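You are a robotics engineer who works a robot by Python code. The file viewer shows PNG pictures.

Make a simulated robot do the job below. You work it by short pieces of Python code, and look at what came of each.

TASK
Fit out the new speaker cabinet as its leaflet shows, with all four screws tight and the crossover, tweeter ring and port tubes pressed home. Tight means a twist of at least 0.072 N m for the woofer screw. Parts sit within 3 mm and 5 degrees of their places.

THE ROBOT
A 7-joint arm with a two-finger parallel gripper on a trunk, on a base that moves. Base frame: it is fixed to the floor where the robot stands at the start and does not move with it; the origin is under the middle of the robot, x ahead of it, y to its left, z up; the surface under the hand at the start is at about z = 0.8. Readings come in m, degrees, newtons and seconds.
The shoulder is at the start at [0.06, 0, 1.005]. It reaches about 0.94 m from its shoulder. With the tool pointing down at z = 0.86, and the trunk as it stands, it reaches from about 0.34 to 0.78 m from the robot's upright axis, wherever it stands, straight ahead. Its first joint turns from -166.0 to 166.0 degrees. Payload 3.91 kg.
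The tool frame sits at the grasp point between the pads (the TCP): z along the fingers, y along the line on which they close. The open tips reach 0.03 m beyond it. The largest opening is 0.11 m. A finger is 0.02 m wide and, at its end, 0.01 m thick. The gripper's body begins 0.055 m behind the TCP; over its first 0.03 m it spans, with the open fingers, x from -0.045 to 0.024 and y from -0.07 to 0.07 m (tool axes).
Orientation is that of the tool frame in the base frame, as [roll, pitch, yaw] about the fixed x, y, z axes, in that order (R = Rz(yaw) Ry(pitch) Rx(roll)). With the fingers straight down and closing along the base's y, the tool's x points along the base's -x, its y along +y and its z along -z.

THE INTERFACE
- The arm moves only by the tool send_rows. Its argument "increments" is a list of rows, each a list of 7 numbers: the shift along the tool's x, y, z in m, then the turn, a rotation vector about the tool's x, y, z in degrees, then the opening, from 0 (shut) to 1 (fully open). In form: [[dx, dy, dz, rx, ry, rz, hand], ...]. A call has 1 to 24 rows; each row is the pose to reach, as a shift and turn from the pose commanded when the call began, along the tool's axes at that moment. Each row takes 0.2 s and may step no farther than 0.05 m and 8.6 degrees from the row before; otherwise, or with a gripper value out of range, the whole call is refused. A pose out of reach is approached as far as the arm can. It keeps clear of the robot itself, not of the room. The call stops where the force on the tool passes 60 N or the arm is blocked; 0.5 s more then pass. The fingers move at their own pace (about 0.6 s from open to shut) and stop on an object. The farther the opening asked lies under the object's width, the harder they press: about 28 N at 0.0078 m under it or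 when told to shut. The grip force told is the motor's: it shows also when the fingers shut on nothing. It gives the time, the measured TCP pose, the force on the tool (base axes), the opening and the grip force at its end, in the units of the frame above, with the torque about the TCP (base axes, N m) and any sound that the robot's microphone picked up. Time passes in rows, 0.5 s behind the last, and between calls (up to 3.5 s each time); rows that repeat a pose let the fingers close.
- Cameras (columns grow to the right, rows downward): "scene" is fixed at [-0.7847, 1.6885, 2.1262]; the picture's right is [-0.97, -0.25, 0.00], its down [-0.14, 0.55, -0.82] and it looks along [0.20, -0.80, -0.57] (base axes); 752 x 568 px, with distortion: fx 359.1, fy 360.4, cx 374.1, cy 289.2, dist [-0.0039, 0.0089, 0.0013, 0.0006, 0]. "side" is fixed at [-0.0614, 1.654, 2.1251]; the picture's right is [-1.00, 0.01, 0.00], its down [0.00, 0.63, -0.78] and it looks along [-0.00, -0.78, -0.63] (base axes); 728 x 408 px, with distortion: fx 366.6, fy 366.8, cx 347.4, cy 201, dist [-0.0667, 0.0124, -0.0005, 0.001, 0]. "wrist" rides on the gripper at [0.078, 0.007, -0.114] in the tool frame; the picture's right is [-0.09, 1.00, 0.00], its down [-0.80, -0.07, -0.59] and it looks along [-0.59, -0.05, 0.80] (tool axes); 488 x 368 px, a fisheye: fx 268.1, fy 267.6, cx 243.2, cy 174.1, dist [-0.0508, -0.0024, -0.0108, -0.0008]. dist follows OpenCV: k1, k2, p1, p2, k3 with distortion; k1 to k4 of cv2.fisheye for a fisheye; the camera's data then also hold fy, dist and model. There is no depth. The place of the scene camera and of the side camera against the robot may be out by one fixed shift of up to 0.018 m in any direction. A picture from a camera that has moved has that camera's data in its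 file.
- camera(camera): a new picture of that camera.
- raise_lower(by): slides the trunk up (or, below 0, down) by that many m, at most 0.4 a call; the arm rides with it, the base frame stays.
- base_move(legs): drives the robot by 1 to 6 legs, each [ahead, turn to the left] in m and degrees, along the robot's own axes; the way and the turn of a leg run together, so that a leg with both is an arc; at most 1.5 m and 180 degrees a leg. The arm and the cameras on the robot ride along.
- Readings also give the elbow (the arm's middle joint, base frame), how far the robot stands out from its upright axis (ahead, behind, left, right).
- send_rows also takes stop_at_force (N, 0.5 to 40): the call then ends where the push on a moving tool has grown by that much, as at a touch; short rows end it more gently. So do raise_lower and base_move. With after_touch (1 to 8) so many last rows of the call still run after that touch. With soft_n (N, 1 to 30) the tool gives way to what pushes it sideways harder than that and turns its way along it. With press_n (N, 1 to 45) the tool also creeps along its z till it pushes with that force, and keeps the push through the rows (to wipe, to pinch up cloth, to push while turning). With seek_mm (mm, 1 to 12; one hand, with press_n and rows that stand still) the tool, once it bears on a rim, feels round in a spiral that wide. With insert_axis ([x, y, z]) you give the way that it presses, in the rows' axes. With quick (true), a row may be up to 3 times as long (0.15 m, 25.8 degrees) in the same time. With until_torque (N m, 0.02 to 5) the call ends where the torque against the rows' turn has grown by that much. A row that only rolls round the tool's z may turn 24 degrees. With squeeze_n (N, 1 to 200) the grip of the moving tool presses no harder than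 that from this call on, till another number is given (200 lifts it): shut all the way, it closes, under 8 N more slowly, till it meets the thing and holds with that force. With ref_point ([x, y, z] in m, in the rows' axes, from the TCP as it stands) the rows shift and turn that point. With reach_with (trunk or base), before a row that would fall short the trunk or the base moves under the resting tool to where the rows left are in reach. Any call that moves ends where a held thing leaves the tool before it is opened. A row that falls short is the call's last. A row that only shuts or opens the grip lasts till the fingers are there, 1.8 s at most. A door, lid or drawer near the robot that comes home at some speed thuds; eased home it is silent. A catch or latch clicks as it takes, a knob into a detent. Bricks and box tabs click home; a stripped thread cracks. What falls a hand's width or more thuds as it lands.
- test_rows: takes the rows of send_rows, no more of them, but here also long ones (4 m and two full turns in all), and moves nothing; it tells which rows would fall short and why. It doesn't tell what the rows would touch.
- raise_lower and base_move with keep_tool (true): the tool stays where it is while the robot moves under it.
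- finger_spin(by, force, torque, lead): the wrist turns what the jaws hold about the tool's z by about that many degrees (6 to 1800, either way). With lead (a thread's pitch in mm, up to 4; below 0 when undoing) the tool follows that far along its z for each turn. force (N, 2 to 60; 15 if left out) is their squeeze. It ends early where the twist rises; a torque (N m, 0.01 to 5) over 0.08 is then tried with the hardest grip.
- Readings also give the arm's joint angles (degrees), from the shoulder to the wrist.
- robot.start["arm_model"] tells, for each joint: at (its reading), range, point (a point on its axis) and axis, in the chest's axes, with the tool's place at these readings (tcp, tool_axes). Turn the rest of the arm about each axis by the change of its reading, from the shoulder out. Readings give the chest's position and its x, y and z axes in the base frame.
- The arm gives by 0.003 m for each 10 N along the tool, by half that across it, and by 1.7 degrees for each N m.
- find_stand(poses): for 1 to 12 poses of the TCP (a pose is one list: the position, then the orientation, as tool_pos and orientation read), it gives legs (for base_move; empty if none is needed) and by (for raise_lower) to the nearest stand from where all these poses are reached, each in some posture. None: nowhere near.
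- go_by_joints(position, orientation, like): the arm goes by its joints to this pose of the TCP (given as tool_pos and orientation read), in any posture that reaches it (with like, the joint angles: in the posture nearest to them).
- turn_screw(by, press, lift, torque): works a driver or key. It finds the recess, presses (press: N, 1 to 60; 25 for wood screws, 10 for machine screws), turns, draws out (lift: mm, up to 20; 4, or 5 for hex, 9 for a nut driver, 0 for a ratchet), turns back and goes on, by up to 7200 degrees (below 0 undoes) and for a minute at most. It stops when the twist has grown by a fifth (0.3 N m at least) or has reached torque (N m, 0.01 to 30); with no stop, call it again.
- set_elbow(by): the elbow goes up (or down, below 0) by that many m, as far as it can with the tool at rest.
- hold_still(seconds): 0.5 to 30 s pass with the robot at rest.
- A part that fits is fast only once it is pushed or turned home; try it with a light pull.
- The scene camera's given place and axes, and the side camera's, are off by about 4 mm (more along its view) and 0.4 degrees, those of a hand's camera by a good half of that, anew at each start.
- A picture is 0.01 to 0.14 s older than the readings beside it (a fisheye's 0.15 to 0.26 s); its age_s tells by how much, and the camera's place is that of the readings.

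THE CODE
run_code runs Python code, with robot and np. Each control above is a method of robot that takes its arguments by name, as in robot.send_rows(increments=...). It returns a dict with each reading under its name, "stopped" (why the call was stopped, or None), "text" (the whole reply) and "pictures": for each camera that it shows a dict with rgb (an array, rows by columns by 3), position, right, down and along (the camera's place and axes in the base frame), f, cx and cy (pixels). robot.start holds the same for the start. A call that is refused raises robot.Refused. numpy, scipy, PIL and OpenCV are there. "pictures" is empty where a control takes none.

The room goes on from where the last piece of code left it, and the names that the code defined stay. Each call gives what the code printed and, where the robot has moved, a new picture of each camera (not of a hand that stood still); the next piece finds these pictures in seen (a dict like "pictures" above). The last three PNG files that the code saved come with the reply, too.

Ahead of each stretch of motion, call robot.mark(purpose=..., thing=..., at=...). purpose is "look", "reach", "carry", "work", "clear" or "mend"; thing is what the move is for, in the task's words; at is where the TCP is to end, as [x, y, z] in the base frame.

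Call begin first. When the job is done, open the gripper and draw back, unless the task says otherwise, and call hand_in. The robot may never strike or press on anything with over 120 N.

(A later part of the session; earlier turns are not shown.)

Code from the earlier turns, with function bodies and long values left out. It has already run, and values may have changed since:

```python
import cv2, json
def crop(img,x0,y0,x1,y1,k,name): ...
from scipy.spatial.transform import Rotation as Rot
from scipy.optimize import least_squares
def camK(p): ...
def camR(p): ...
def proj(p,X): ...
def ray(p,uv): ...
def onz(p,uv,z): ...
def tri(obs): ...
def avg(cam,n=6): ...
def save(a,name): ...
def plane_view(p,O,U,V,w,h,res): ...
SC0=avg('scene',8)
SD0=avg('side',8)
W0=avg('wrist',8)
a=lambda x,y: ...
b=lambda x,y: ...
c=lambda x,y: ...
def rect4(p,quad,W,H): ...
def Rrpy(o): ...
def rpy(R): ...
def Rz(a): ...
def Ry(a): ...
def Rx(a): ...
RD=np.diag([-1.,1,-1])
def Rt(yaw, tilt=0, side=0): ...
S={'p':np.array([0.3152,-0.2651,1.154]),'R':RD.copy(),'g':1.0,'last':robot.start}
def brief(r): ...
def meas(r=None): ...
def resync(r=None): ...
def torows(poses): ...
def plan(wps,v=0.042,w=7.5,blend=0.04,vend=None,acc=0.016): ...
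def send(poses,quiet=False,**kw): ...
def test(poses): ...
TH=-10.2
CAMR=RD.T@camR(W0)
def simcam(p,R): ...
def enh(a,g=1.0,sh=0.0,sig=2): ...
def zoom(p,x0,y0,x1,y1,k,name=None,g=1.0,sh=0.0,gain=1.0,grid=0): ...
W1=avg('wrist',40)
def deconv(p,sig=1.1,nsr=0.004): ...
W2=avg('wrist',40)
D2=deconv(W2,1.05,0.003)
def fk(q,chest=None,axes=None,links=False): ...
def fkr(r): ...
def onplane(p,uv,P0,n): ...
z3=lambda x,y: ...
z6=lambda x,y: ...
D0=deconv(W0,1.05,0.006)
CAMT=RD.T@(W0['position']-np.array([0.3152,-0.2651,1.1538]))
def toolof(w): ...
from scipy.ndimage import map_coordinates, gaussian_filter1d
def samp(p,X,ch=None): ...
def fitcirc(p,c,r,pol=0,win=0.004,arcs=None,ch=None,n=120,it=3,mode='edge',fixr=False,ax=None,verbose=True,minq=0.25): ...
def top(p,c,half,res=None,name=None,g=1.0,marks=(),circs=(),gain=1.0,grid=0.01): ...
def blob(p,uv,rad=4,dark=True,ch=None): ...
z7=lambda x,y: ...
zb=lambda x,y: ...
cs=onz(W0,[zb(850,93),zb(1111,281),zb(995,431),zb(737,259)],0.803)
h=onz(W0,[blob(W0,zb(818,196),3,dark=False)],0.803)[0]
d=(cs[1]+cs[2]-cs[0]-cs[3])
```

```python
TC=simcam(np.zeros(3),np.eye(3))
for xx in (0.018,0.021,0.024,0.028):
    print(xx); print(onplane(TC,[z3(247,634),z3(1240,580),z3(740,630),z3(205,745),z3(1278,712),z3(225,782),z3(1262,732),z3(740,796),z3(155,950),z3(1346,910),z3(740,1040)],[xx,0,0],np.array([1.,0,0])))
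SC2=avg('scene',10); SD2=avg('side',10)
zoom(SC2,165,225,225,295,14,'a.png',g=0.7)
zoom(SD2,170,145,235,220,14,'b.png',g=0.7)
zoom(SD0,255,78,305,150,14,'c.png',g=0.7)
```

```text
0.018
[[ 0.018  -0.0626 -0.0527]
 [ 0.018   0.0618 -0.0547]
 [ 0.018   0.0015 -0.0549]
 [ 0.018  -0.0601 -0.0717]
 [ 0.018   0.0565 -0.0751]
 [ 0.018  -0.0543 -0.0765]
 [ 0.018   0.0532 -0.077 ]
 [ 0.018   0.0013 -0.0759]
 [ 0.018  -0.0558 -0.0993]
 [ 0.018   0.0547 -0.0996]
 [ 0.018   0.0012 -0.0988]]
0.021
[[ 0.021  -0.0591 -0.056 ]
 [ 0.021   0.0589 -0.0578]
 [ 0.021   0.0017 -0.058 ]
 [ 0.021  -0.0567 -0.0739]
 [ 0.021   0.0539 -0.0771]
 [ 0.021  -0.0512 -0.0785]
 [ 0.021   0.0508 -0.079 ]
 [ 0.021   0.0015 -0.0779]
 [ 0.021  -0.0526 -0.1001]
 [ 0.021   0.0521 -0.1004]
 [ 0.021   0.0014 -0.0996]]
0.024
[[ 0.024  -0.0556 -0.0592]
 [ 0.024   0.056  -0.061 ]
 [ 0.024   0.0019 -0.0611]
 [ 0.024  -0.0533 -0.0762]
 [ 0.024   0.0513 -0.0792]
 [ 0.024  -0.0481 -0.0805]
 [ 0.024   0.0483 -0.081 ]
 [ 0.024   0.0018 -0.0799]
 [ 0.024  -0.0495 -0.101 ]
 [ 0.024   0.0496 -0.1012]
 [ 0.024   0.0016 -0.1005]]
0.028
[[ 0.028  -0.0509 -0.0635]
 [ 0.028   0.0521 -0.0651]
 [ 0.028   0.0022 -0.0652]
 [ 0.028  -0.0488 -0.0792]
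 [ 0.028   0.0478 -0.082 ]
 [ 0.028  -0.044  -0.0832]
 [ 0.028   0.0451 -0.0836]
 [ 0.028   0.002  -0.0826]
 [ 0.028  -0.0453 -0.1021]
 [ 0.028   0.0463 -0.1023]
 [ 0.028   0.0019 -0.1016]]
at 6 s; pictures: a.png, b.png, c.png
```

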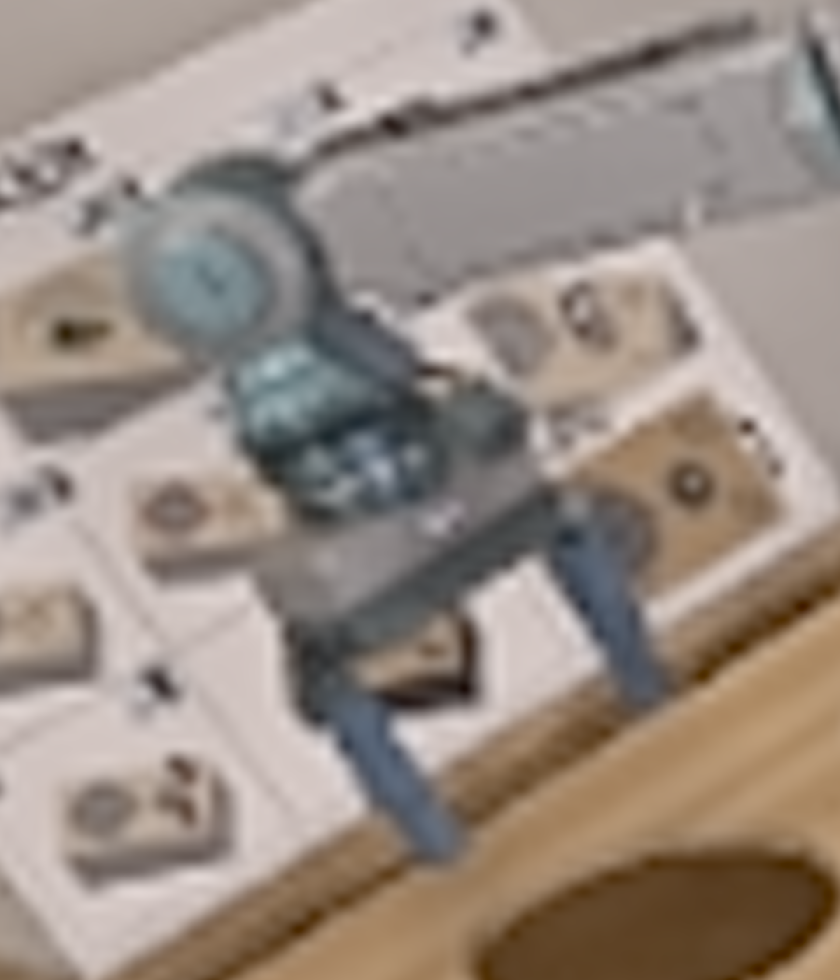

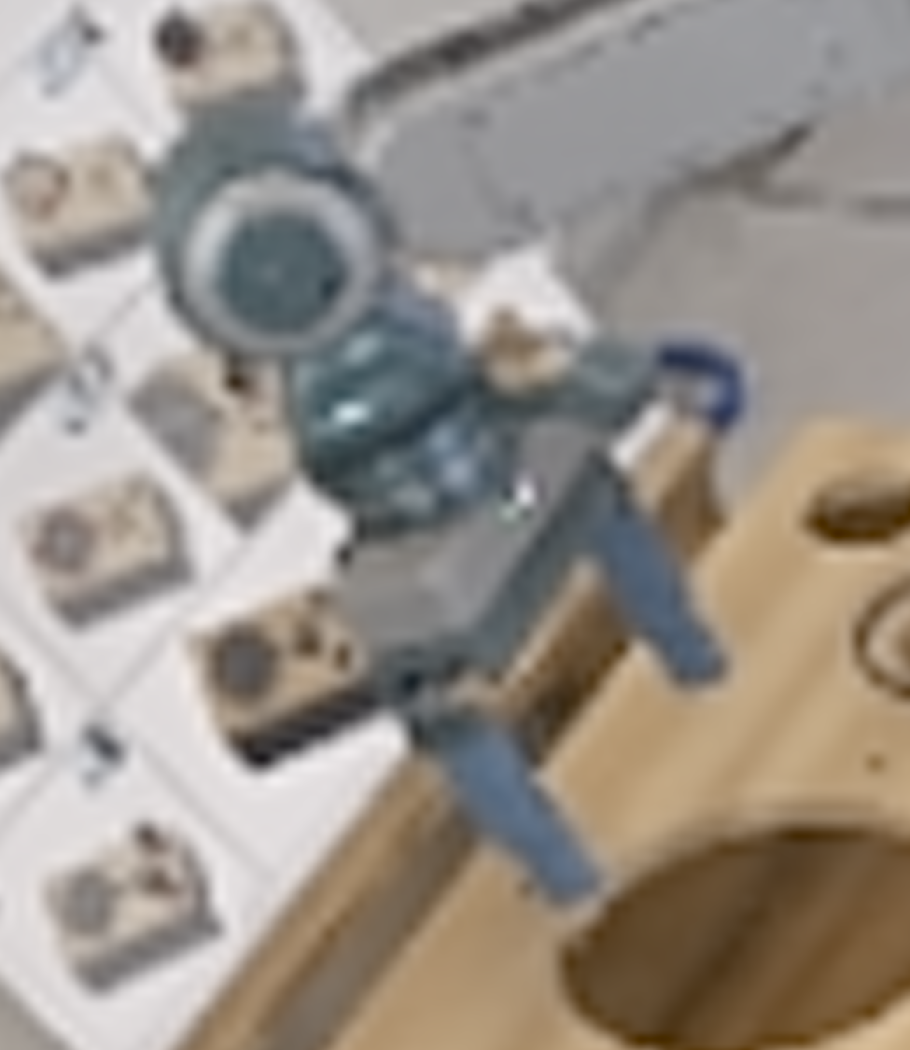

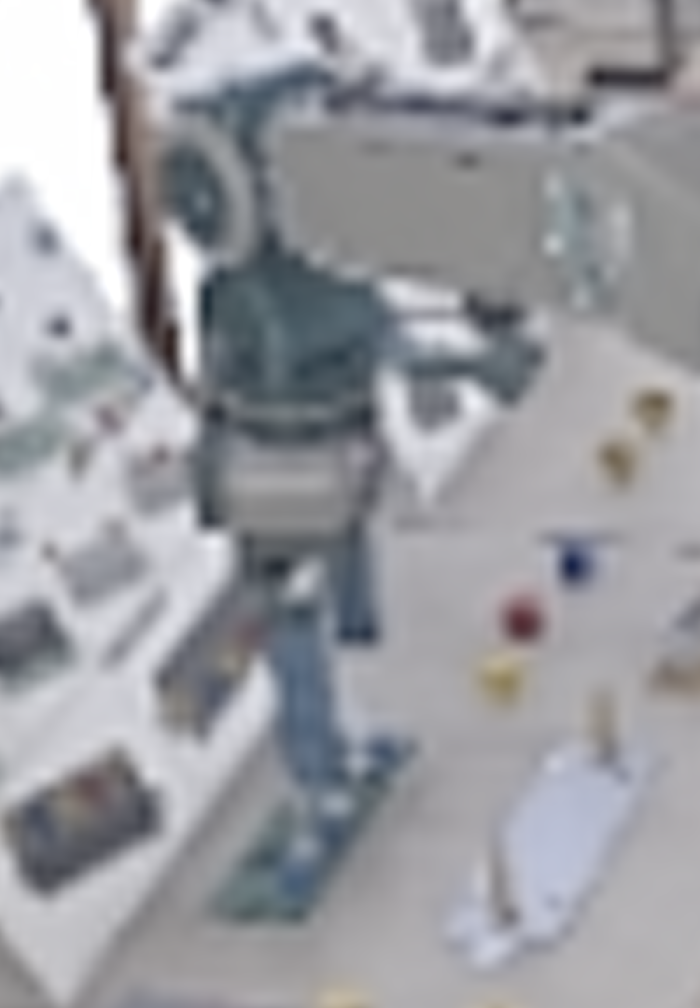

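```python
R=Rt(54.3); p=np.array([0.389,-0.130,0.925])
pl=plan([([0.41,-0.09,1.05],Rt(48,-2),0.65),(p,R,0.6)],blend=0.05); r=test(pl)
robot.mark(purpose='reach',thing='crossover',at=[0.39,-0.129,0.843])
r=send(pl)
W3=avg('wrist',30); D3=deconv(W3,1.05,0.004); print(toolof(W3)[0],rpy(toolof(W3)[1]))
zoom(D3,0,0,488,230,3,'a.png',g=0.7)
top(D3,[0.39,-0.135,0.803],0.06,name='b.png',g=0.6)
```

```text
14 rows: every row is in reach
time_s: 9.6 | tool_pos: [0.3895, -0.1292, 0.9251] | orientation: [179.9, 0.1, -125.8] | force: [-0.4, -0.5, -0.2] | torque: [-0.03, 0.03, 0.0] | opening: 0.0662 | finger_force: 0.1 | joint angles: [22.7, 9.5, 1.4, 130.7, -0.2, 39.8, -75.4] | joints allow a turn about the tool's z of: [310.0, -100.0] | robot x, y, heading: [0.0021, -0.0002, -0.2]
  cmd [ 0.389 -0.13   0.925] err [0.5 0.8 0.1]
[ 0.3885 -0.131   0.9237] [179.96395970146446, 0.08576979728589573, -125.85342299120083]
at 10 s; pictures: scene, wrist, side, a.png, b.png
```

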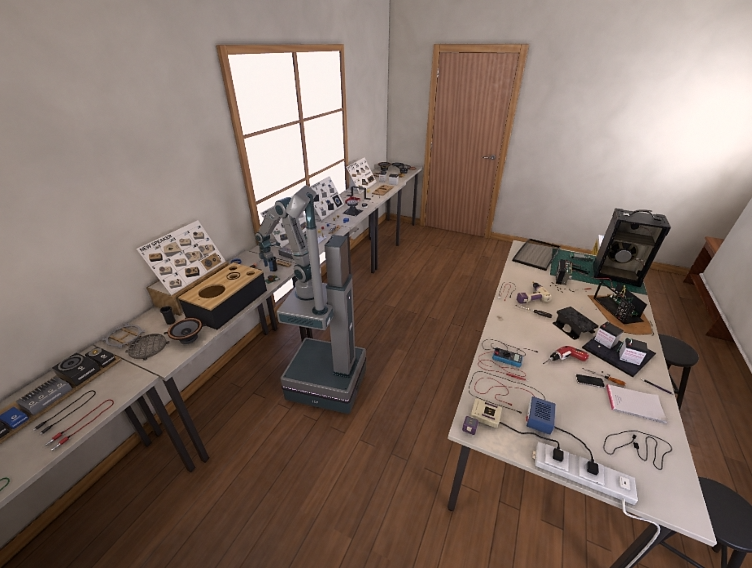

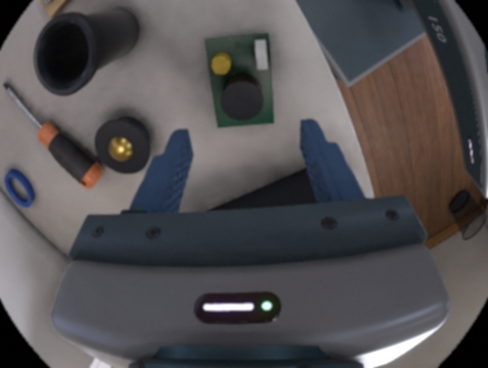

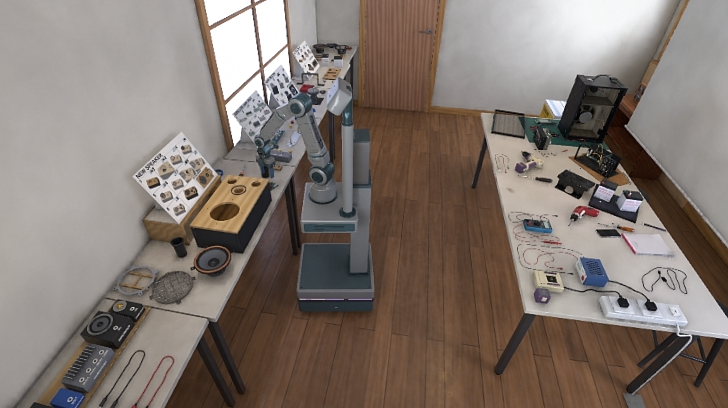

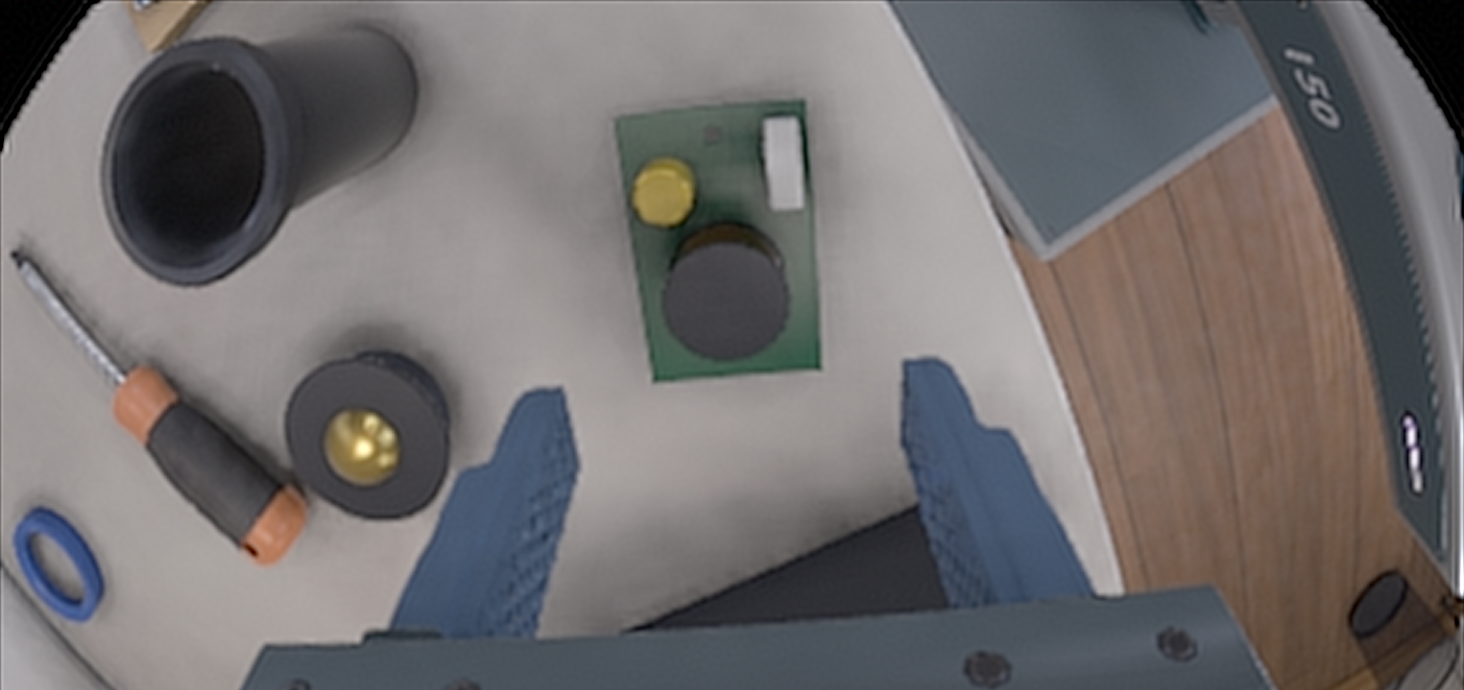

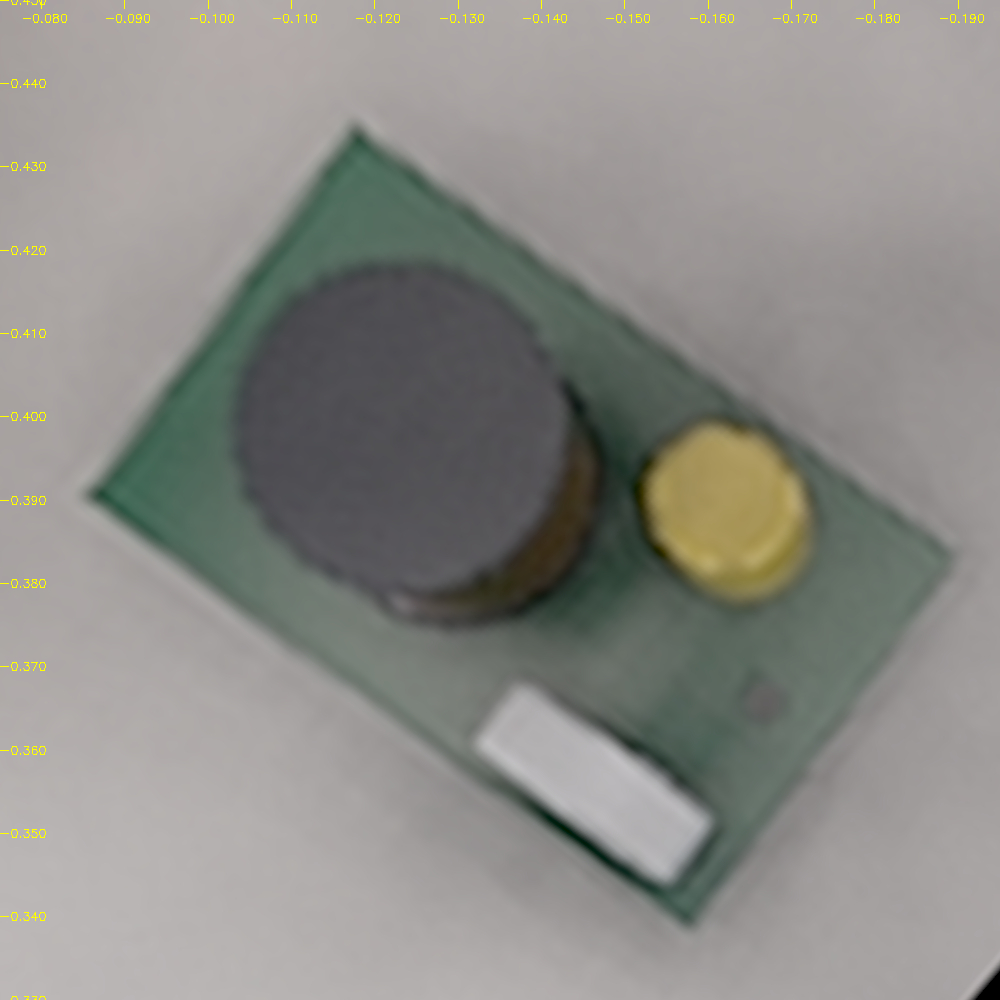

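```python
TC=simcam(np.zeros(3),np.eye(3))
def tcam(w):
    q=dict(TC); q['rgb']=w['rgb']; return q
def toolview(w,z,half=0.07,name=None,g=0.7,c=(0,0),marks=(),res=None,gain=1):
    # plane z=const in tool frame; picture: +x tool up, +y tool right
    res=res or 2*half/1000; O=np.array([c[0]+half,c[1]-half,z]); q=tcam(w)
    a=np.ascontiguousarray(enh(plane_view(q,O,[0,1,0],[-1,0,0],2*half,2*half,res)*gain,g)).astype(np.uint8)
    px=lambda X:(int(round((X[1]-O[1])/res-.5)),int(round((O[0]-X[0])/res-.5)))
    for X in marks: cv2.drawMarker(a,px(onz(q,proj(q,X),z)[0]),(255,0,0),cv2.MARKER_CROSS,12,1)
    gr=0.01 if half>0.025 else 0.005
    for x in np.arange(np.ceil((c[0]-half)/gr),np.floor((c[0]+half)/gr)+1)*gr:
        y_=px([x,0])[1]; cv2.line(a,(0,y_),(8,y_),(255,255,0),1); cv2.putText(a,'%.0f'%(x*1000),(10,y_+4),0,0.4,(255,255,0),1)
    for y in np.arange(np.ceil((c[1]-half)/gr),np.floor((c[1]+half)/gr)+1)*gr:
        x_=px([0,y])[0]; cv2.line(a,(x_,0),(x_,8),(255,255,0),1); cv2.putText(a,'%.0f'%(y*1000),(x_-8,22),0,0.4,(255,255,0),1)
    if name: save(a,name)
    return a
def edge1(p,P0,d,win,ch=None,pol=0):
    ts=np.linspace(-win,win,161); v,ok=samp(p,np.array(P0)+ts[:,None]*np.array(d),ch); g=np.gradient(v); g=np.abs(g) if pol==0 else g*pol
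    return np.array(P0)+ts[g.argmax()]*np.array(d)
for w,op in ((W0,0.1101),(W2,0.1101),(W3,0.0662)):
    q=tcam(w); o=[]
    for sg in (-1,1):
        ys=[edge1(q,[x,sg*op/2,0.03],[0,1,0],0.004)[1] for x in (-0.005,-0.002,0.002,0.005)]
        xs=[edge1(q,[0.009,sg*(op/2+dy),0.03],[1,0,0],0.004)[0] for dy in (0.002,0.004)]
        o.append(np.mean(ys)); print(np.array(ys)*1000,np.array(xs)*1000)
    print(op,'gap',o[1]-o[0],'mid',(o[0]+o[1])/2)
a1=toolview(D3,0.03,0.07,marks=[[x,y,0.03] for x in(-.01,.01) for y in(-.0331,.0331)],name='a.png')
for z in (0.825,0.83,0.835):
    for w in (W0,W3):
        c0=onz(w,proj(w,[0.3905,-0.129,0.827]),z)[0]; fitcirc(w,c0,0.018,pol=1,win=0.003,arcs=[(-60,170)])
for u0,u3 in (((850,93),(804,99)),((1111,281),(821,369)),((995,431),(653,382)),((737,259),(615,118)),((818,196),(713,134))):
    print(tri([(W0,zb(*u0)),(W3,z3(*u3))]))
```

```text
[-57.05 -56.95 -55.35 -54.1 ] [7.4  7.25]
[56.5  56.75 56.5  56.55] [7.35 7.25]
0.1101 gap 0.1124375 mid 0.00035624999999999893
[-57.05 -57.05 -57.25 -57.15] [7.65 7.3 ]
[56.55 56.75 56.55 56.6 ] [7.2 7.2]
0.1101 gap 0.1137375 mid -0.00025624999999999953
[-34.85 -34.9  -34.9  -34.7 ] [7.45 7.25]
[34.   34.05 34.15 34.2 ] [7.4 7.3]
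0.0662 gap 0.0689375 mid -0.000368750000000001
circ [ 0.3921 -0.1279  0.825 ] r 0.0184 n 37 mad 0.24
circ [ 0.3932 -0.1292  0.825 ] r 0.0183 n 77 mad 0.10
circ [ 0.3904 -0.1294  0.83  ] r 0.0182 n 37 mad 0.24
circ [ 0.392  -0.1306  0.83  ] r 0.0179 n 77 mad 0.10
circ [ 0.3887 -0.1309  0.835 ] r 0.0180 n 37 mad 0.24
circ [ 0.3907 -0.132   0.835 ] r 0.0175 n 77 mad 0.10
(array([ 0.3382, -0.1566,  0.7992]), [[-0.5, 0.2], [1.0, 0.5]])
(array([ 0.3939, -0.0781,  0.7882]), [[-0.3, -0.2], [0.1, 0.7]])
(array([ 0.4471, -0.1069,  0.7721]), [[-0.6, 0.1], [1.0, 0.6]])
(array([ 0.381 , -0.1889,  0.8092]), [[-0.4, 0.5], [1.4, -0.2]])
(array([ 0.3652, -0.1661,  0.8039]), [[-0.3, 0.2], [0.6, 0.2]])
at 10 s; pictures: a.png
```

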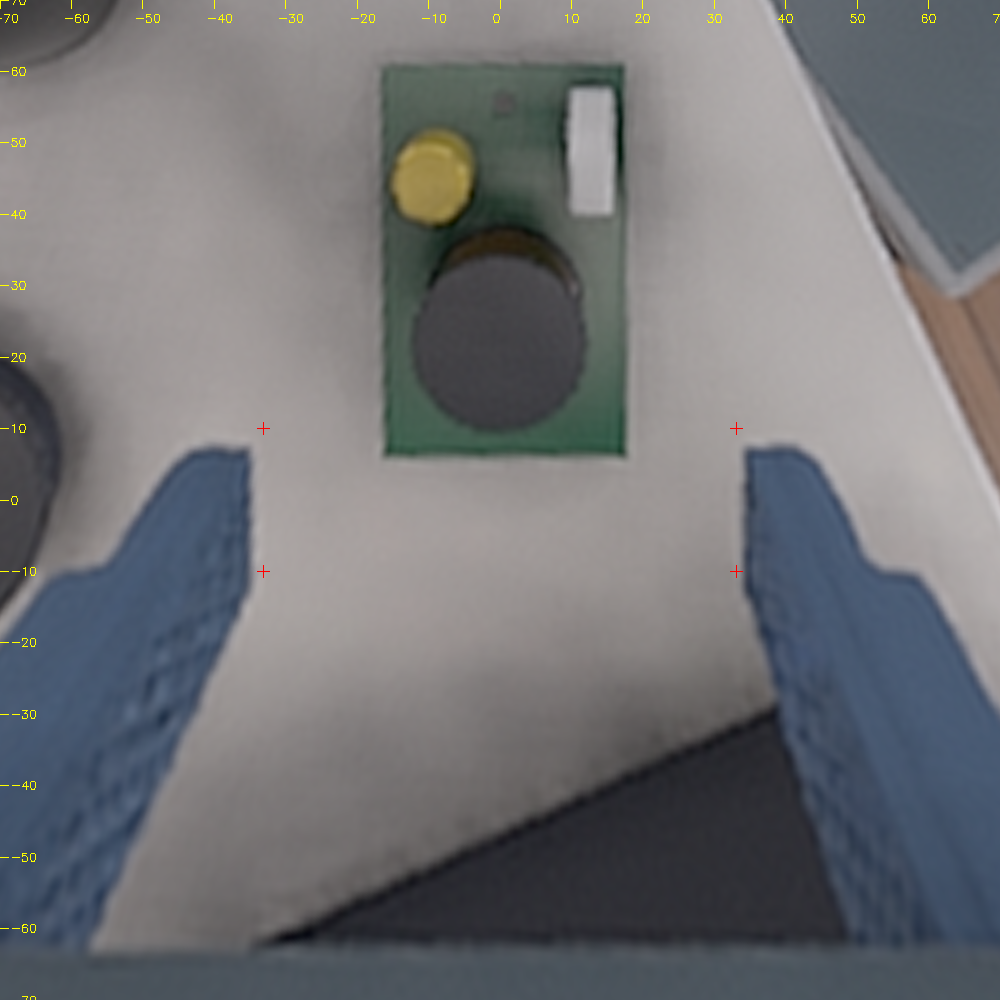

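```python
CAMT0=CAMT.copy()
def toolof(w):
    R=camR(w)@CAMR.T; return w['position']-R@CAMT0,R
CAMT=np.array([0.0772,0.0059,-0.1124]); TC=simcam(np.zeros(3),np.eye(3))
def shot(n=24,usecmd=True,nsr=0.004):
    w=avg('wrist',n); a=toolof(w); b=meas(); ps=[a[0],b[0]]; Rs=[a[1],b[1]]
    if usecmd: ps.append(S['p']); Rs.append(S['R'])
    p=np.mean(ps,0); R=Rot.from_matrix(Rs).mean().as_matrix()
    q=simcam(p,R); q['rgb']=w['rgb']; q['tp']=p; q['tR']=R; q['raw']=w; q['cmd']=(S['p'].copy(),S['R'].copy()); q['meas']=b; q['open']=S['last']['opening']
    print('pose',p,np.round(rpy(R),2),'cam-cmd',(a[0]-S['p'])*1000)
    return q,deconv(q,1.05,nsr)
def hold(g,n=1): return [(S['p'].copy(),S['R'].copy(),g)]*n
R=Rt(54.3); p=S['p']+S['R']@np.array([0.0005,-0.002,0]); p[2]=0.841
pl=plan([([p[0],p[1],0.875],R,0.52),(p,R,0.48)],v=0.025,acc=0.008,blend=0.015)
pl+=[(p,R,0.0)]
r=send(pl)
W4,D4=shot()
toolview(D4,0.037,0.07,name='a.png',c=(0.01,0))
```

```text
time_s: 11.7 | tool_pos: [0.3898, -0.1318, 0.8409] | orientation: [179.9, 0.0, -125.8] | force: [0.4, 0.2, 0.1] | torque: [-0.06, 0.0, -0.03] | opening: 0.0352 | finger_force: 28.3 | joint angles: [22.8, 21.1, 1.1, 133.5, -0.8, 25.6, -75.2] | joints allow a turn about the tool's z of: [310.0, -160.0] | robot x, y, heading: [0.0021, -0.0002, -0.2]
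  cmd [ 0.3903 -0.1316  0.841 ] err [-0.5324 -0.2269 -0.1   ]
pose [ 0.3902 -0.1321  0.8407] [ 179.88    0.   -125.78] cam-cmd [ 0.1196 -1.2384 -0.7094]
at 12 s; pictures: scene, wrist, side, a.png
```

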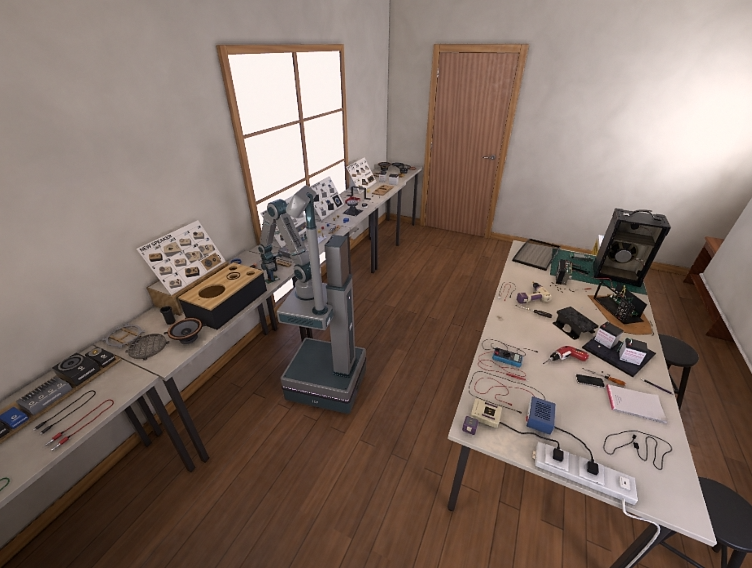

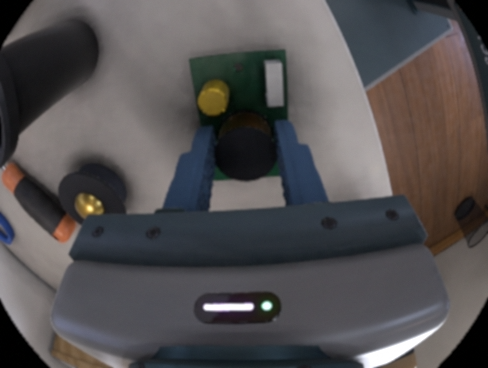

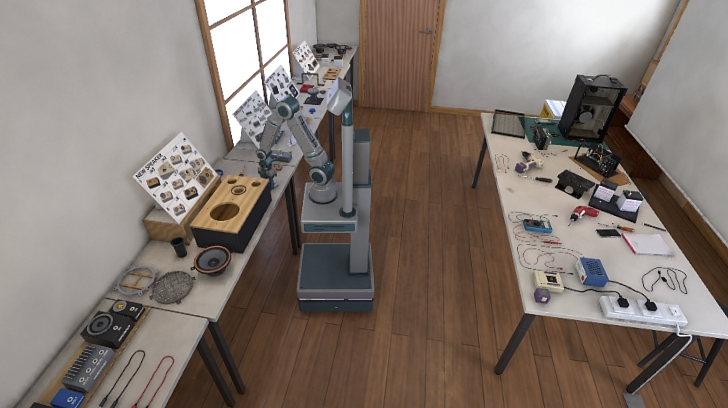

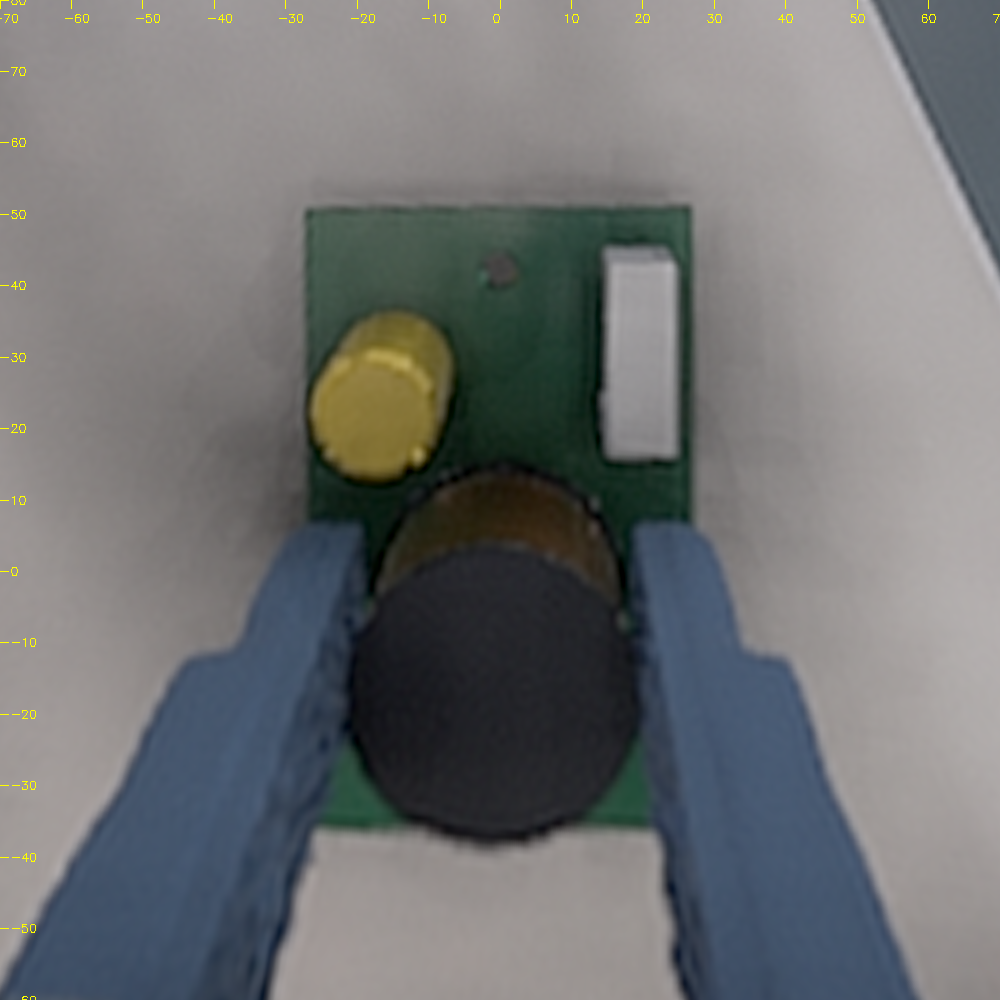

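```python
R=Rt(79.1); Hc=np.array([0.5352,0.2585,0.0]); p=Hc-R@np.array([0.0074,0,0]); p[2]=0.965
robot.mark(purpose='carry',thing='crossover',at=[p[0],p[1],0.868])
pl=plan([([0.395,-0.125,1.035],Rt(56),0),([p[0],p[1],1.035],R,0),(p,R,0)],blend=0.035,vend=0.006); r=test(pl)
r=send(pl)
W5,D5=shot()
zoom(D5,0,0,488,230,3,'a.png',g=0.7)
top(D5,[0.535,0.258,0.83],0.08,name='b.png',g=0.6)
```

```text
18 rows: every row is in reach
time_s: 15.7 | tool_pos: [0.5369, 0.266, 0.9652] | orientation: [-179.8, -0.1, -101.1] | force: [0.1, -0.8, -1.0] | torque: [0.01, 0.0, 0.02] | opening: 0.0351 | finger_force: 28.2 | joint angles: [-14.1, 31.7, 21.6, 90.1, -13.1, 60.7, -39.7] | joints allow a turn about the tool's z of: [260.0, -160.0] | robot x, y, heading: [0.0021, -0.0002, -0.2]
  cmd [0.5366 0.2658 0.965 ] err [0.3007 0.2335 0.2   ]
pose [0.5366 0.2653 0.9652] [-179.83   -0.06 -101.08] cam-cmd [-0.3406 -1.4908  0.5321]
at 16 s; pictures: scene, wrist, side, a.png, b.png
```

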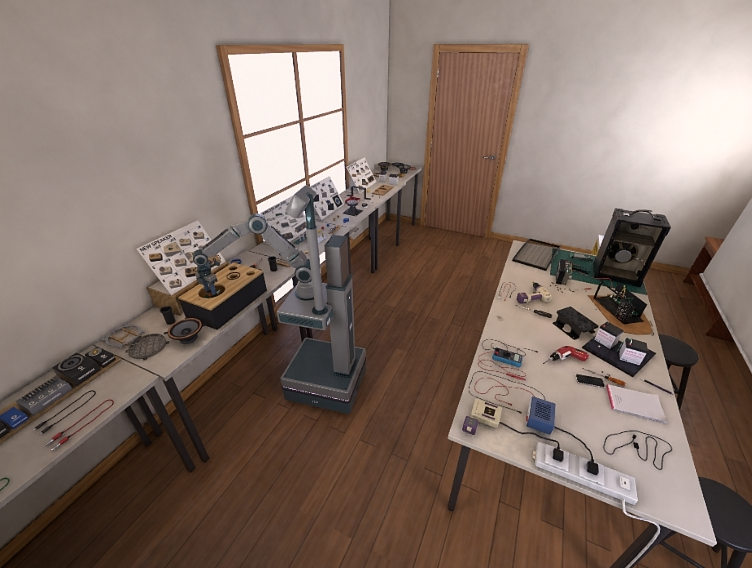

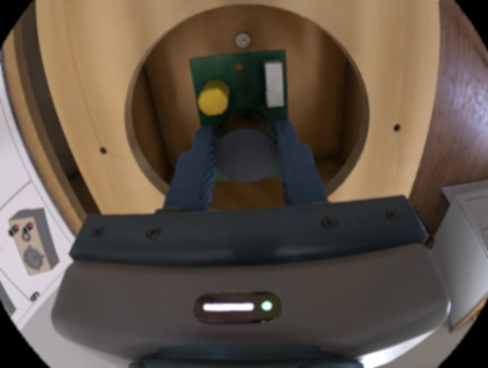

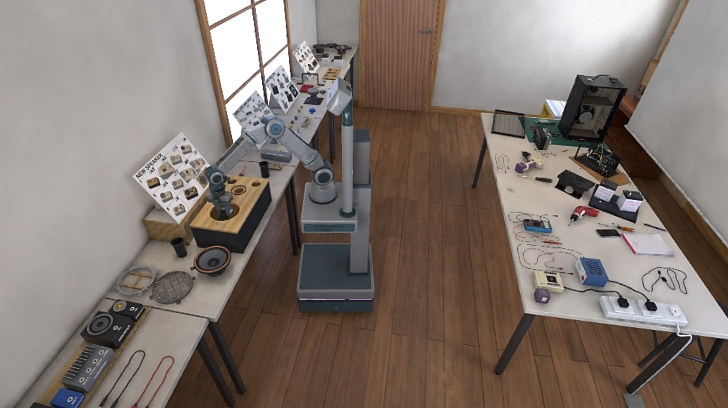

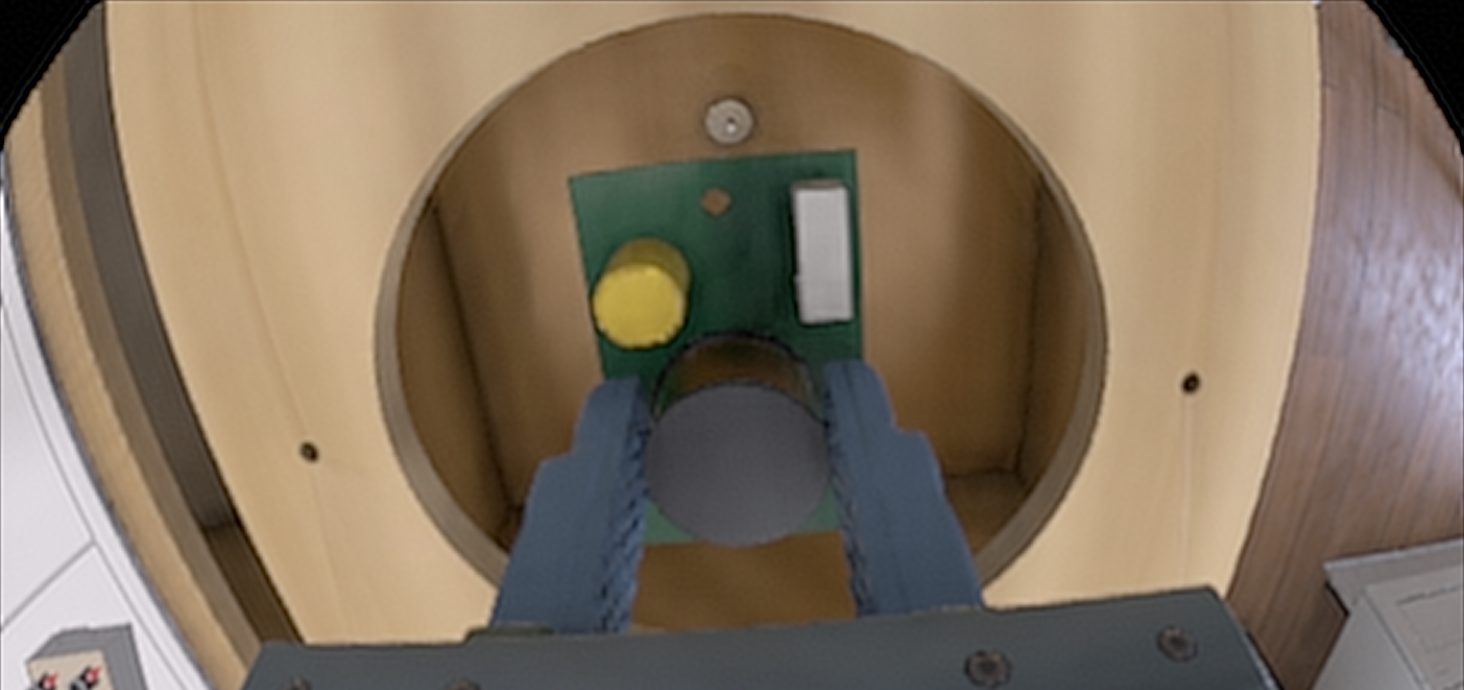

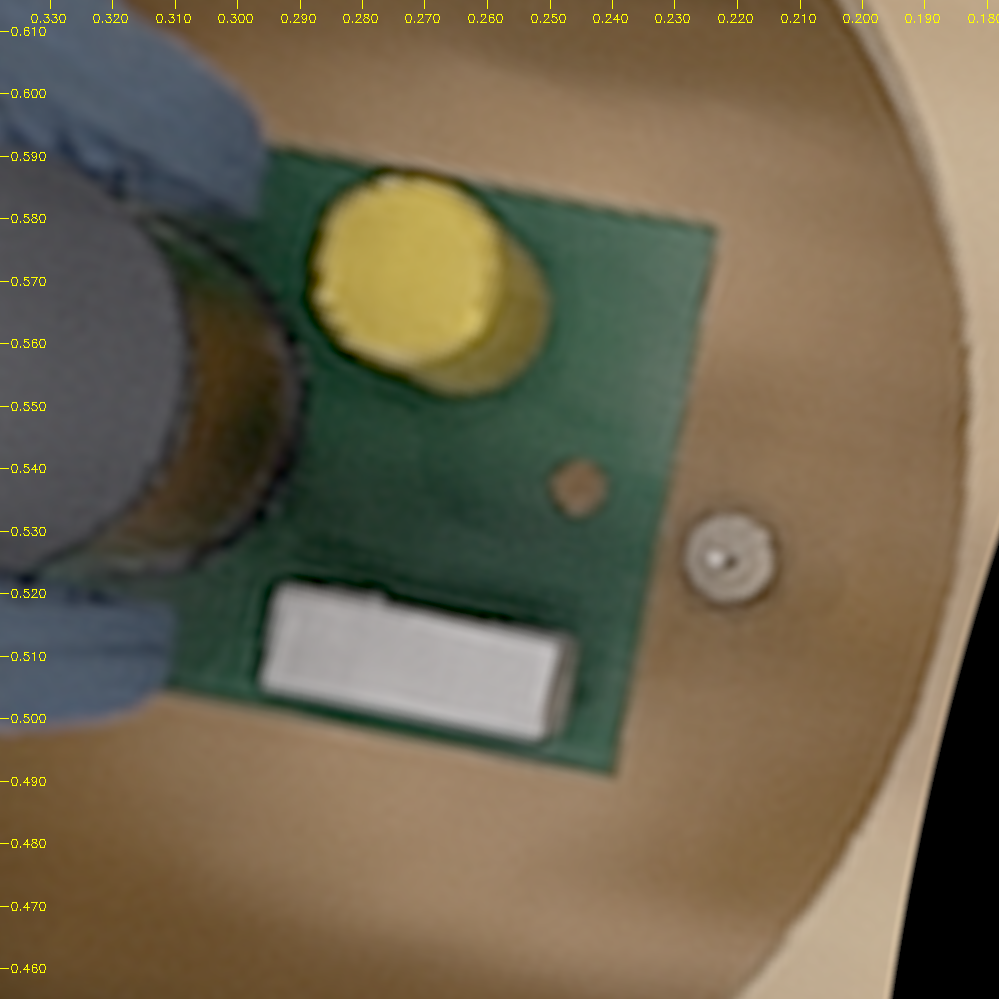

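```python
def mkview(w,cmd,rd):
    a=toolof(w); ps=[a[0],np.array(rd[0]),np.array(cmd[0])]; Rs=[a[1],Rrpy(rd[1]),cmd[1]]
    p=np.mean(ps,0); R=Rot.from_matrix(Rs).mean().as_matrix(); q=simcam(p,R); q['rgb']=w['rgb']; q['tp']=p; q['tR']=R; return q
V0=mkview(W0,([0.3152,-0.2651,1.1538],RD),([0.3149,-0.2643,1.1536],[-180,-0.1,-180]))
V2=mkview(W2,([0.5709,0.2577,1.0418],Rt(TH+5,-19)),([0.5724,0.2596,1.0422],[-180,-18.9,174.8]))
V1=mkview(W1,([0.628,0.171,1.192],Rt(-6,41)),([0.6291,0.1705,1.1917],[179.9,41.2,173.9]))
V3=mkview(W3,([0.389,-0.130,0.925],Rt(54.3)),([0.3895,-0.1292,0.9251],[179.9,0.1,-125.8]))
VIEWS={'0':V0,'2':V2,'3':V3,'4':W4,'5':W5}
PAR={'cx':(0.535,1),'cy':(0.258,1),'cz':(0.95,1),'ca':(-10.9,100),'rb':(0.095,1),'rh':(0.0725,1),'pz':(0.83,1),'pd':(0.035,1),
 'tv':(-0.175,1),'pv':(-0.245,1),'pu':(0.07,1),'rp':(0.024,1),'rt':(0.039,1),'tz':(0.002,0.002),'ev':(-0.3,1),'eu':(0.12,1)}
def cab(P,u,v,z=0):
    a=np.radians(P['ca']); return np.array([P['cx']+u*np.cos(a)-v*np.sin(a),P['cy']+u*np.sin(a)+v*np.cos(a),P['cz']+z])
FEAT={'S1':lambda P:cab(P,0,-P['rb']),'S2':lambda P:cab(P,0,P['rb']),'S3':lambda P:cab(P,P['rb'],0),'S4':lambda P:cab(P,-P['rb'],0),
 'P1':lambda P:cab(P,0,-P['pd'],P['pz']-P['cz']),'P2':lambda P:cab(P,0,P['pd'],P['pz']-P['cz']),'C':lambda P:cab(P,0,0),
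 'TW':lambda P:cab(P,0,P['tv'],P['tz']),'PF':lambda P:cab(P,-P['pu'],P['pv']),'PB':lambda P:cab(P,P['pu'],P['pv']),'EF':lambda P:cab(P,-P['eu'],P['ev'])}
OBS=[] # (view,feat,uv,sigma,radius-param or None,measured radius at z0)
def addpt(v,f,uv,sg=0.3): OBS.append((v,f,np.array(uv,float),sg,None))
def addcirc(v,f,c,r,rp=None,sg=0.3,**kw):
    p=VIEWS[v]; c,r,Pp=fitcirc(p,c,r,**kw)
    an=np.radians([0,90,180,270]); OBS.append((v,f,proj(p,c)[0],sg,(rp,r/(p['position'][2]-c[2])) if rp else None)); return c,r
addpt('0','S1',blob(V0,z7(642,810),3),0.4); addpt('0','S3',blob(V0,z7(654,1045),3),0.5)
for f,uv in (('S1',z3(409,281)),('S2',z3(1047,289)),('S3',z3(719,587))): addpt('2',f,blob(V2,uv),0.2)
addpt('5','S3',blob(W5,z3(310,452),5),0.2); addpt('5','S4',blob(W5,z3(1191,383),5),0.2)
oz=lambda v,uv,z:onz(VIEWS[v],uv,z)[0]
addcirc('2','P1',oz('2',z6(406,481),.83),0.0075,pol=-1,win=0.003,sg=0.2); addcirc('2','P2',oz('2',z6(736,486),.83),0.0075,pol=-1,win=0.003,sg=0.2)
addcirc('5','P1',oz('5',z3(729,121),.83),0.0075,pol=-1,win=0.003,sg=0.2)
addcirc('5','C',[0.5335,0.257,0.948],0.072,'rh',pol=1,win=0.003,arcs=[(160,360)])
addcirc('2','TW',oz('2',z3(221,305),.95),0.039,'rt',mode='dark',win=0.005); addcirc('0','TW',oz('0',z7(493,790),.95),0.039,'rt',mode='dark',win=0.006,sg=0.4)
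addcirc('2','PF',oz('2',z3(106,158),.95),0.024,'rp',pol=1,win=0.003); addcirc('2','PB',oz('2',z3(118,498),.95),0.024,'rp',pol=1,win=0.003)
addcirc('0','PF',oz('0',z7(429,520),.95),0.024,'rp',pol=1,win=0.003,sg=0.4)
def BA(verbose=True):
    global SOL,MOUNT
    keys=list(PAR); vk=list(VIEWS); n=len(keys)
    def unpack(x):
        P=dict(zip(keys,x[:n])); m=x[n:n+6]; cams={}
        Rm=Rot.from_rotvec(m[3:],degrees=True).as_matrix()@CAMR; tm=CAMT+m[:3]
        for i,k in enumerate(vk):
            d=x[n+6+6*i:n+12+6*i]; R=Rot.from_rotvec(d[3:],degrees=True).as_matrix()@VIEWS[k]['tR']; p=VIEWS[k]['tp']+d[:3]
            q=dict(VIEWS[k]); q['position']=p+R@tm; Rc=R@Rm; q['right'],q['down'],q['along']=Rc.T; q['tp2']=p; q['tR2']=R; cams[k]=q
        return P,m,cams,tm,Rm
    def f(x):
        P,m,cams,tm,Rm=unpack(x); res=[]
        for v,ft,uv,sg,rr in OBS:
            X=FEAT[ft](P); res+=list((proj(cams[v],X)[0]-uv)/sg)
            if rr: res.append((P[rr[0]]-rr[1]*(cams[v]['position'][2]-X[2]))/0.0004)
        res+=[(P[k]-PAR[k][0])/PAR[k][1] for k in keys]
        res+=list(m[:3]/0.002)+list(m[3:]/0.3)
        # finger tips must stay where they were seen
        q=dict(TC); q['position']=tm; q['right'],q['down'],q['along']=Rm.T
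        for X in ([0,.045,.03],[0,-.045,.03]): res+=list((proj(q,X)[0]-proj(TC,X)[0])/np.array([0.5,1.0]))
        for i in range(len(vk)): d=x[n+6+6*i:n+12+6*i]; res+=list(d[:3]/0.0006)+list(d[3:]/0.12)
        return np.array(res)
    x0=np.r_[[PAR[k][0] for k in keys],np.zeros(6+6*len(vk))]
    so=least_squares(f,x0,x_scale='jac',loss='soft_l1',f_scale=2); P,m,cams,tm,Rm=unpack(so.x); SOL=P; MOUNT=(tm,Rm)
    if verbose:
        print({k:round(float(v),4) for k,v in P.items()}); print('mount',m[:3]*1000,m[3:],'cost',so.cost)
        for i,k in enumerate(vk): d=so.x[n+6+6*i:n+12+6*i]; print(k,(d[:3]*1000).round(2),d[3:].round(2),[(o[1],(proj(cams[k],FEAT[o[1]](P))[0]-o[2]).round(1).tolist()) for o in OBS if o[0]==k])
    return P,cams
P_,CAMS=BA()
```

```text
circ [0.5256 0.2261 0.83  ] r 0.0068 n 120 mad 0.10
circ [0.5385 0.2943 0.83  ] r 0.0067 n 120 mad 0.05
circ [0.5257 0.2213 0.83  ] r 0.0067 n 120 mad 0.05
circ [0.533  0.2576 0.948 ] r 0.0710 n 61 mad 0.09
circ [0.5005 0.0899 0.95  ] r 0.0381 n 120 mad 0.08
circ [0.5003 0.0918 0.95  ] r 0.0382 n 120 mad 0.16
circ [0.4196 0.0355 0.95  ] r 0.0244 n 120 mad 0.11
circ [0.5558 0.0101 0.95  ] r 0.0244 n 120 mad 0.15
circ [0.4171 0.0342 0.95  ] r 0.0245 n 120 mad 0.15
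{'cx': 0.5334, 'cy': 0.2596, 'cz': 0.9472, 'ca': -10.7588, 'rb': 0.0943, 'rh': 0.0729, 'pz': 0.8154, 'pd': 0.0361, 'tv': -0.1725, 'pv': -0.243, 'pu': 0.0699, 'rp': 0.0246, 'rt': 0.0381, 'tz': 0.002, 'ev': -0.3, 'eu': 0.12}
mount [0.3774 0.5229 0.4013] [ 0.1587 -0.2502  0.0787] cost 12.412460291947447
0 [-0.03 -0.23 -0.31] [-0.1   0.02 -0.04] [('S1', [-0.3, 0.0]), ('S3', [-0.1, 0.3]), ('TW', [0.1, -0.2]), ('PF', [-0.1, -0.1])]
2 [ 0.09  0.22 -1.11] [ 0.04 -0.07  0.01] [('S1', [-0.0, -0.0]), ('S2', [-0.1, 0.0]), ('S3', [0.1, -0.2]), ('P1', [0.0, 0.1]), ('P2', [0.0, 0.1]), ('TW', [-0.0, 0.0]), ('PF', [-0.1, -0.0]), ('PB', [0.1, -0.0])]
3 [ 0. -0. -0.] [-0.  0. -0.] []
4 [-0.  0. -0.] [-0.  0. -0.] []
5 [-0.05  0.02  3.05] [0.01 0.02 0.  ] [('S3', [-0.1, 0.1]), ('S4', [0.0, 0.0]), ('P1', [0.1, 0.0]), ('C', [-0.0, -0.2])]
at 16 s; pictures: none, as the robot has not moved
```

```python
PAR['tipz']=(0.03,0.003); PAR['tipx']=(0.0,0.001)
TC1=dict(TC); CAMT1=CAMT.copy(); CAMR1=CAMR.copy()
def BA(verbose=True):
    global SOL,MOUNT
    keys=list(PAR); vk=list(VIEWS); n=len(keys)
    def unpack(x):
        P=dict(zip(keys,x[:n])); m=x[n:n+6]; cams={}
        Rm=Rot.from_rotvec(m[3:],degrees=True).as_matrix()@CAMR1; tm=np.array([0.0772,0.006,-0.115])+m[:3]
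        for i,k in enumerate(vk):
            d=x[n+6+6*i:n+12+6*i]; R=Rot.from_rotvec(d[3:],degrees=True).as_matrix()@VIEWS[k]['tR']; p=VIEWS[k]['tp']+d[:3]
            q=dict(VIEWS[k]); q['position']=p+R@tm; Rc=R@Rm; q['right'],q['down'],q['along']=Rc.T; q['tp2']=p; q['tR2']=R; cams[k]=q
        return P,m,cams,tm,Rm
    def f(x):
        P,m,cams,tm,Rm=unpack(x); res=[]
        for v,ft,uv,sg,rr in OBS:
            X=FEAT[ft](P); res+=list((proj(cams[v],X)[0]-uv)/sg)
            if rr: res.append((P[rr[0]]-rr[1]*(cams[v]['position'][2]-X[2]))/0.0004)
        res+=[(P[k]-PAR[k][0])/PAR[k][1] for k in keys]
        res+=list(m[:3]/0.002)+list(m[3:]/0.3)
        q=dict(TC1); q['position']=tm; q['right'],q['down'],q['along']=Rm.T
        for y in (.045,-.045): res+=list((proj(q,[P['tipx'],y,P['tipz']])[0]-proj(TC1,[0,y,.03])[0])/np.array([0.4,0.4]))
        for i in range(len(vk)): d=x[n+6+6*i:n+12+6*i]; res+=list(d[:3]/0.0006)+list(d[3:]/0.12)
        return np.array(res)
    x0=np.r_[[PAR[k][0] for k in keys],np.zeros(6+6*len(vk))]
    so=least_squares(f,x0,x_scale='jac',loss='soft_l1',f_scale=2); P,m,cams,tm,Rm=unpack(so.x); SOL=P; MOUNT=(tm,Rm)
    if verbose:
        print({k:round(float(v),4) for k,v in P.items()}); print('mount',tm*1000,m[3:],'cost',so.cost)
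        for i,k in enumerate(vk): d=so.x[n+6+6*i:n+12+6*i]; print(k,(d[:3]*1000).round(2),d[3:].round(2),[(o[1],(proj(cams[k],FEAT[o[1]](P))[0]-o[2]).round(1).tolist()) for o in OBS if o[0]==k])
    return P,cams
P_,CAMS=BA()
```

```text
{'cx': 0.5337, 'cy': 0.2596, 'cz': 0.9489, 'ca': -10.7751, 'rb': 0.0943, 'rh': 0.0729, 'pz': 0.8171, 'pd': 0.0361, 'tv': -0.1726, 'pv': -0.243, 'pu': 0.0699, 'rp': 0.0246, 'rt': 0.0381, 'tz': 0.002, 'ev': -0.3, 'eu': 0.12, 'tipz': 0.0282, 'tipx': -0.0002}
mount [  77.5414    6.4393 -113.8723] [ 0.1582 -0.2435  0.0969] cost 12.549236583099276
0 [-0.02 -0.25 -0.32] [-0.1   0.02 -0.05] [('S1', [-0.3, 0.0]), ('S3', [-0.1, 0.3]), ('TW', [0.1, -0.2]), ('PF', [-0.1, -0.1])]
2 [-0.2   0.27 -1.09] [ 0.05 -0.07  0.01] [('S1', [-0.0, -0.0]), ('S2', [-0.1, 0.0]), ('S3', [0.1, -0.2]), ('P1', [0.0, 0.1]), ('P2', [0.0, 0.1]), ('TW', [-0.0, 0.0]), ('PF', [-0.1, -0.0]), ('PB', [0.1, -0.0])]
3 [-0.  0. -0.] [0. 0. 0.] []
4 [-0. -0.  0.] [-0.  0.  0.] []
5 [ 0.22 -0.02  2.97] [0.01 0.02 0.  ] [('S3', [-0.1, 0.1]), ('S4', [0.0, 0.0]), ('P1', [0.1, 0.0]), ('C', [-0.0, -0.2])]
at 16 s; pictures: none, as the robot has not moved
```

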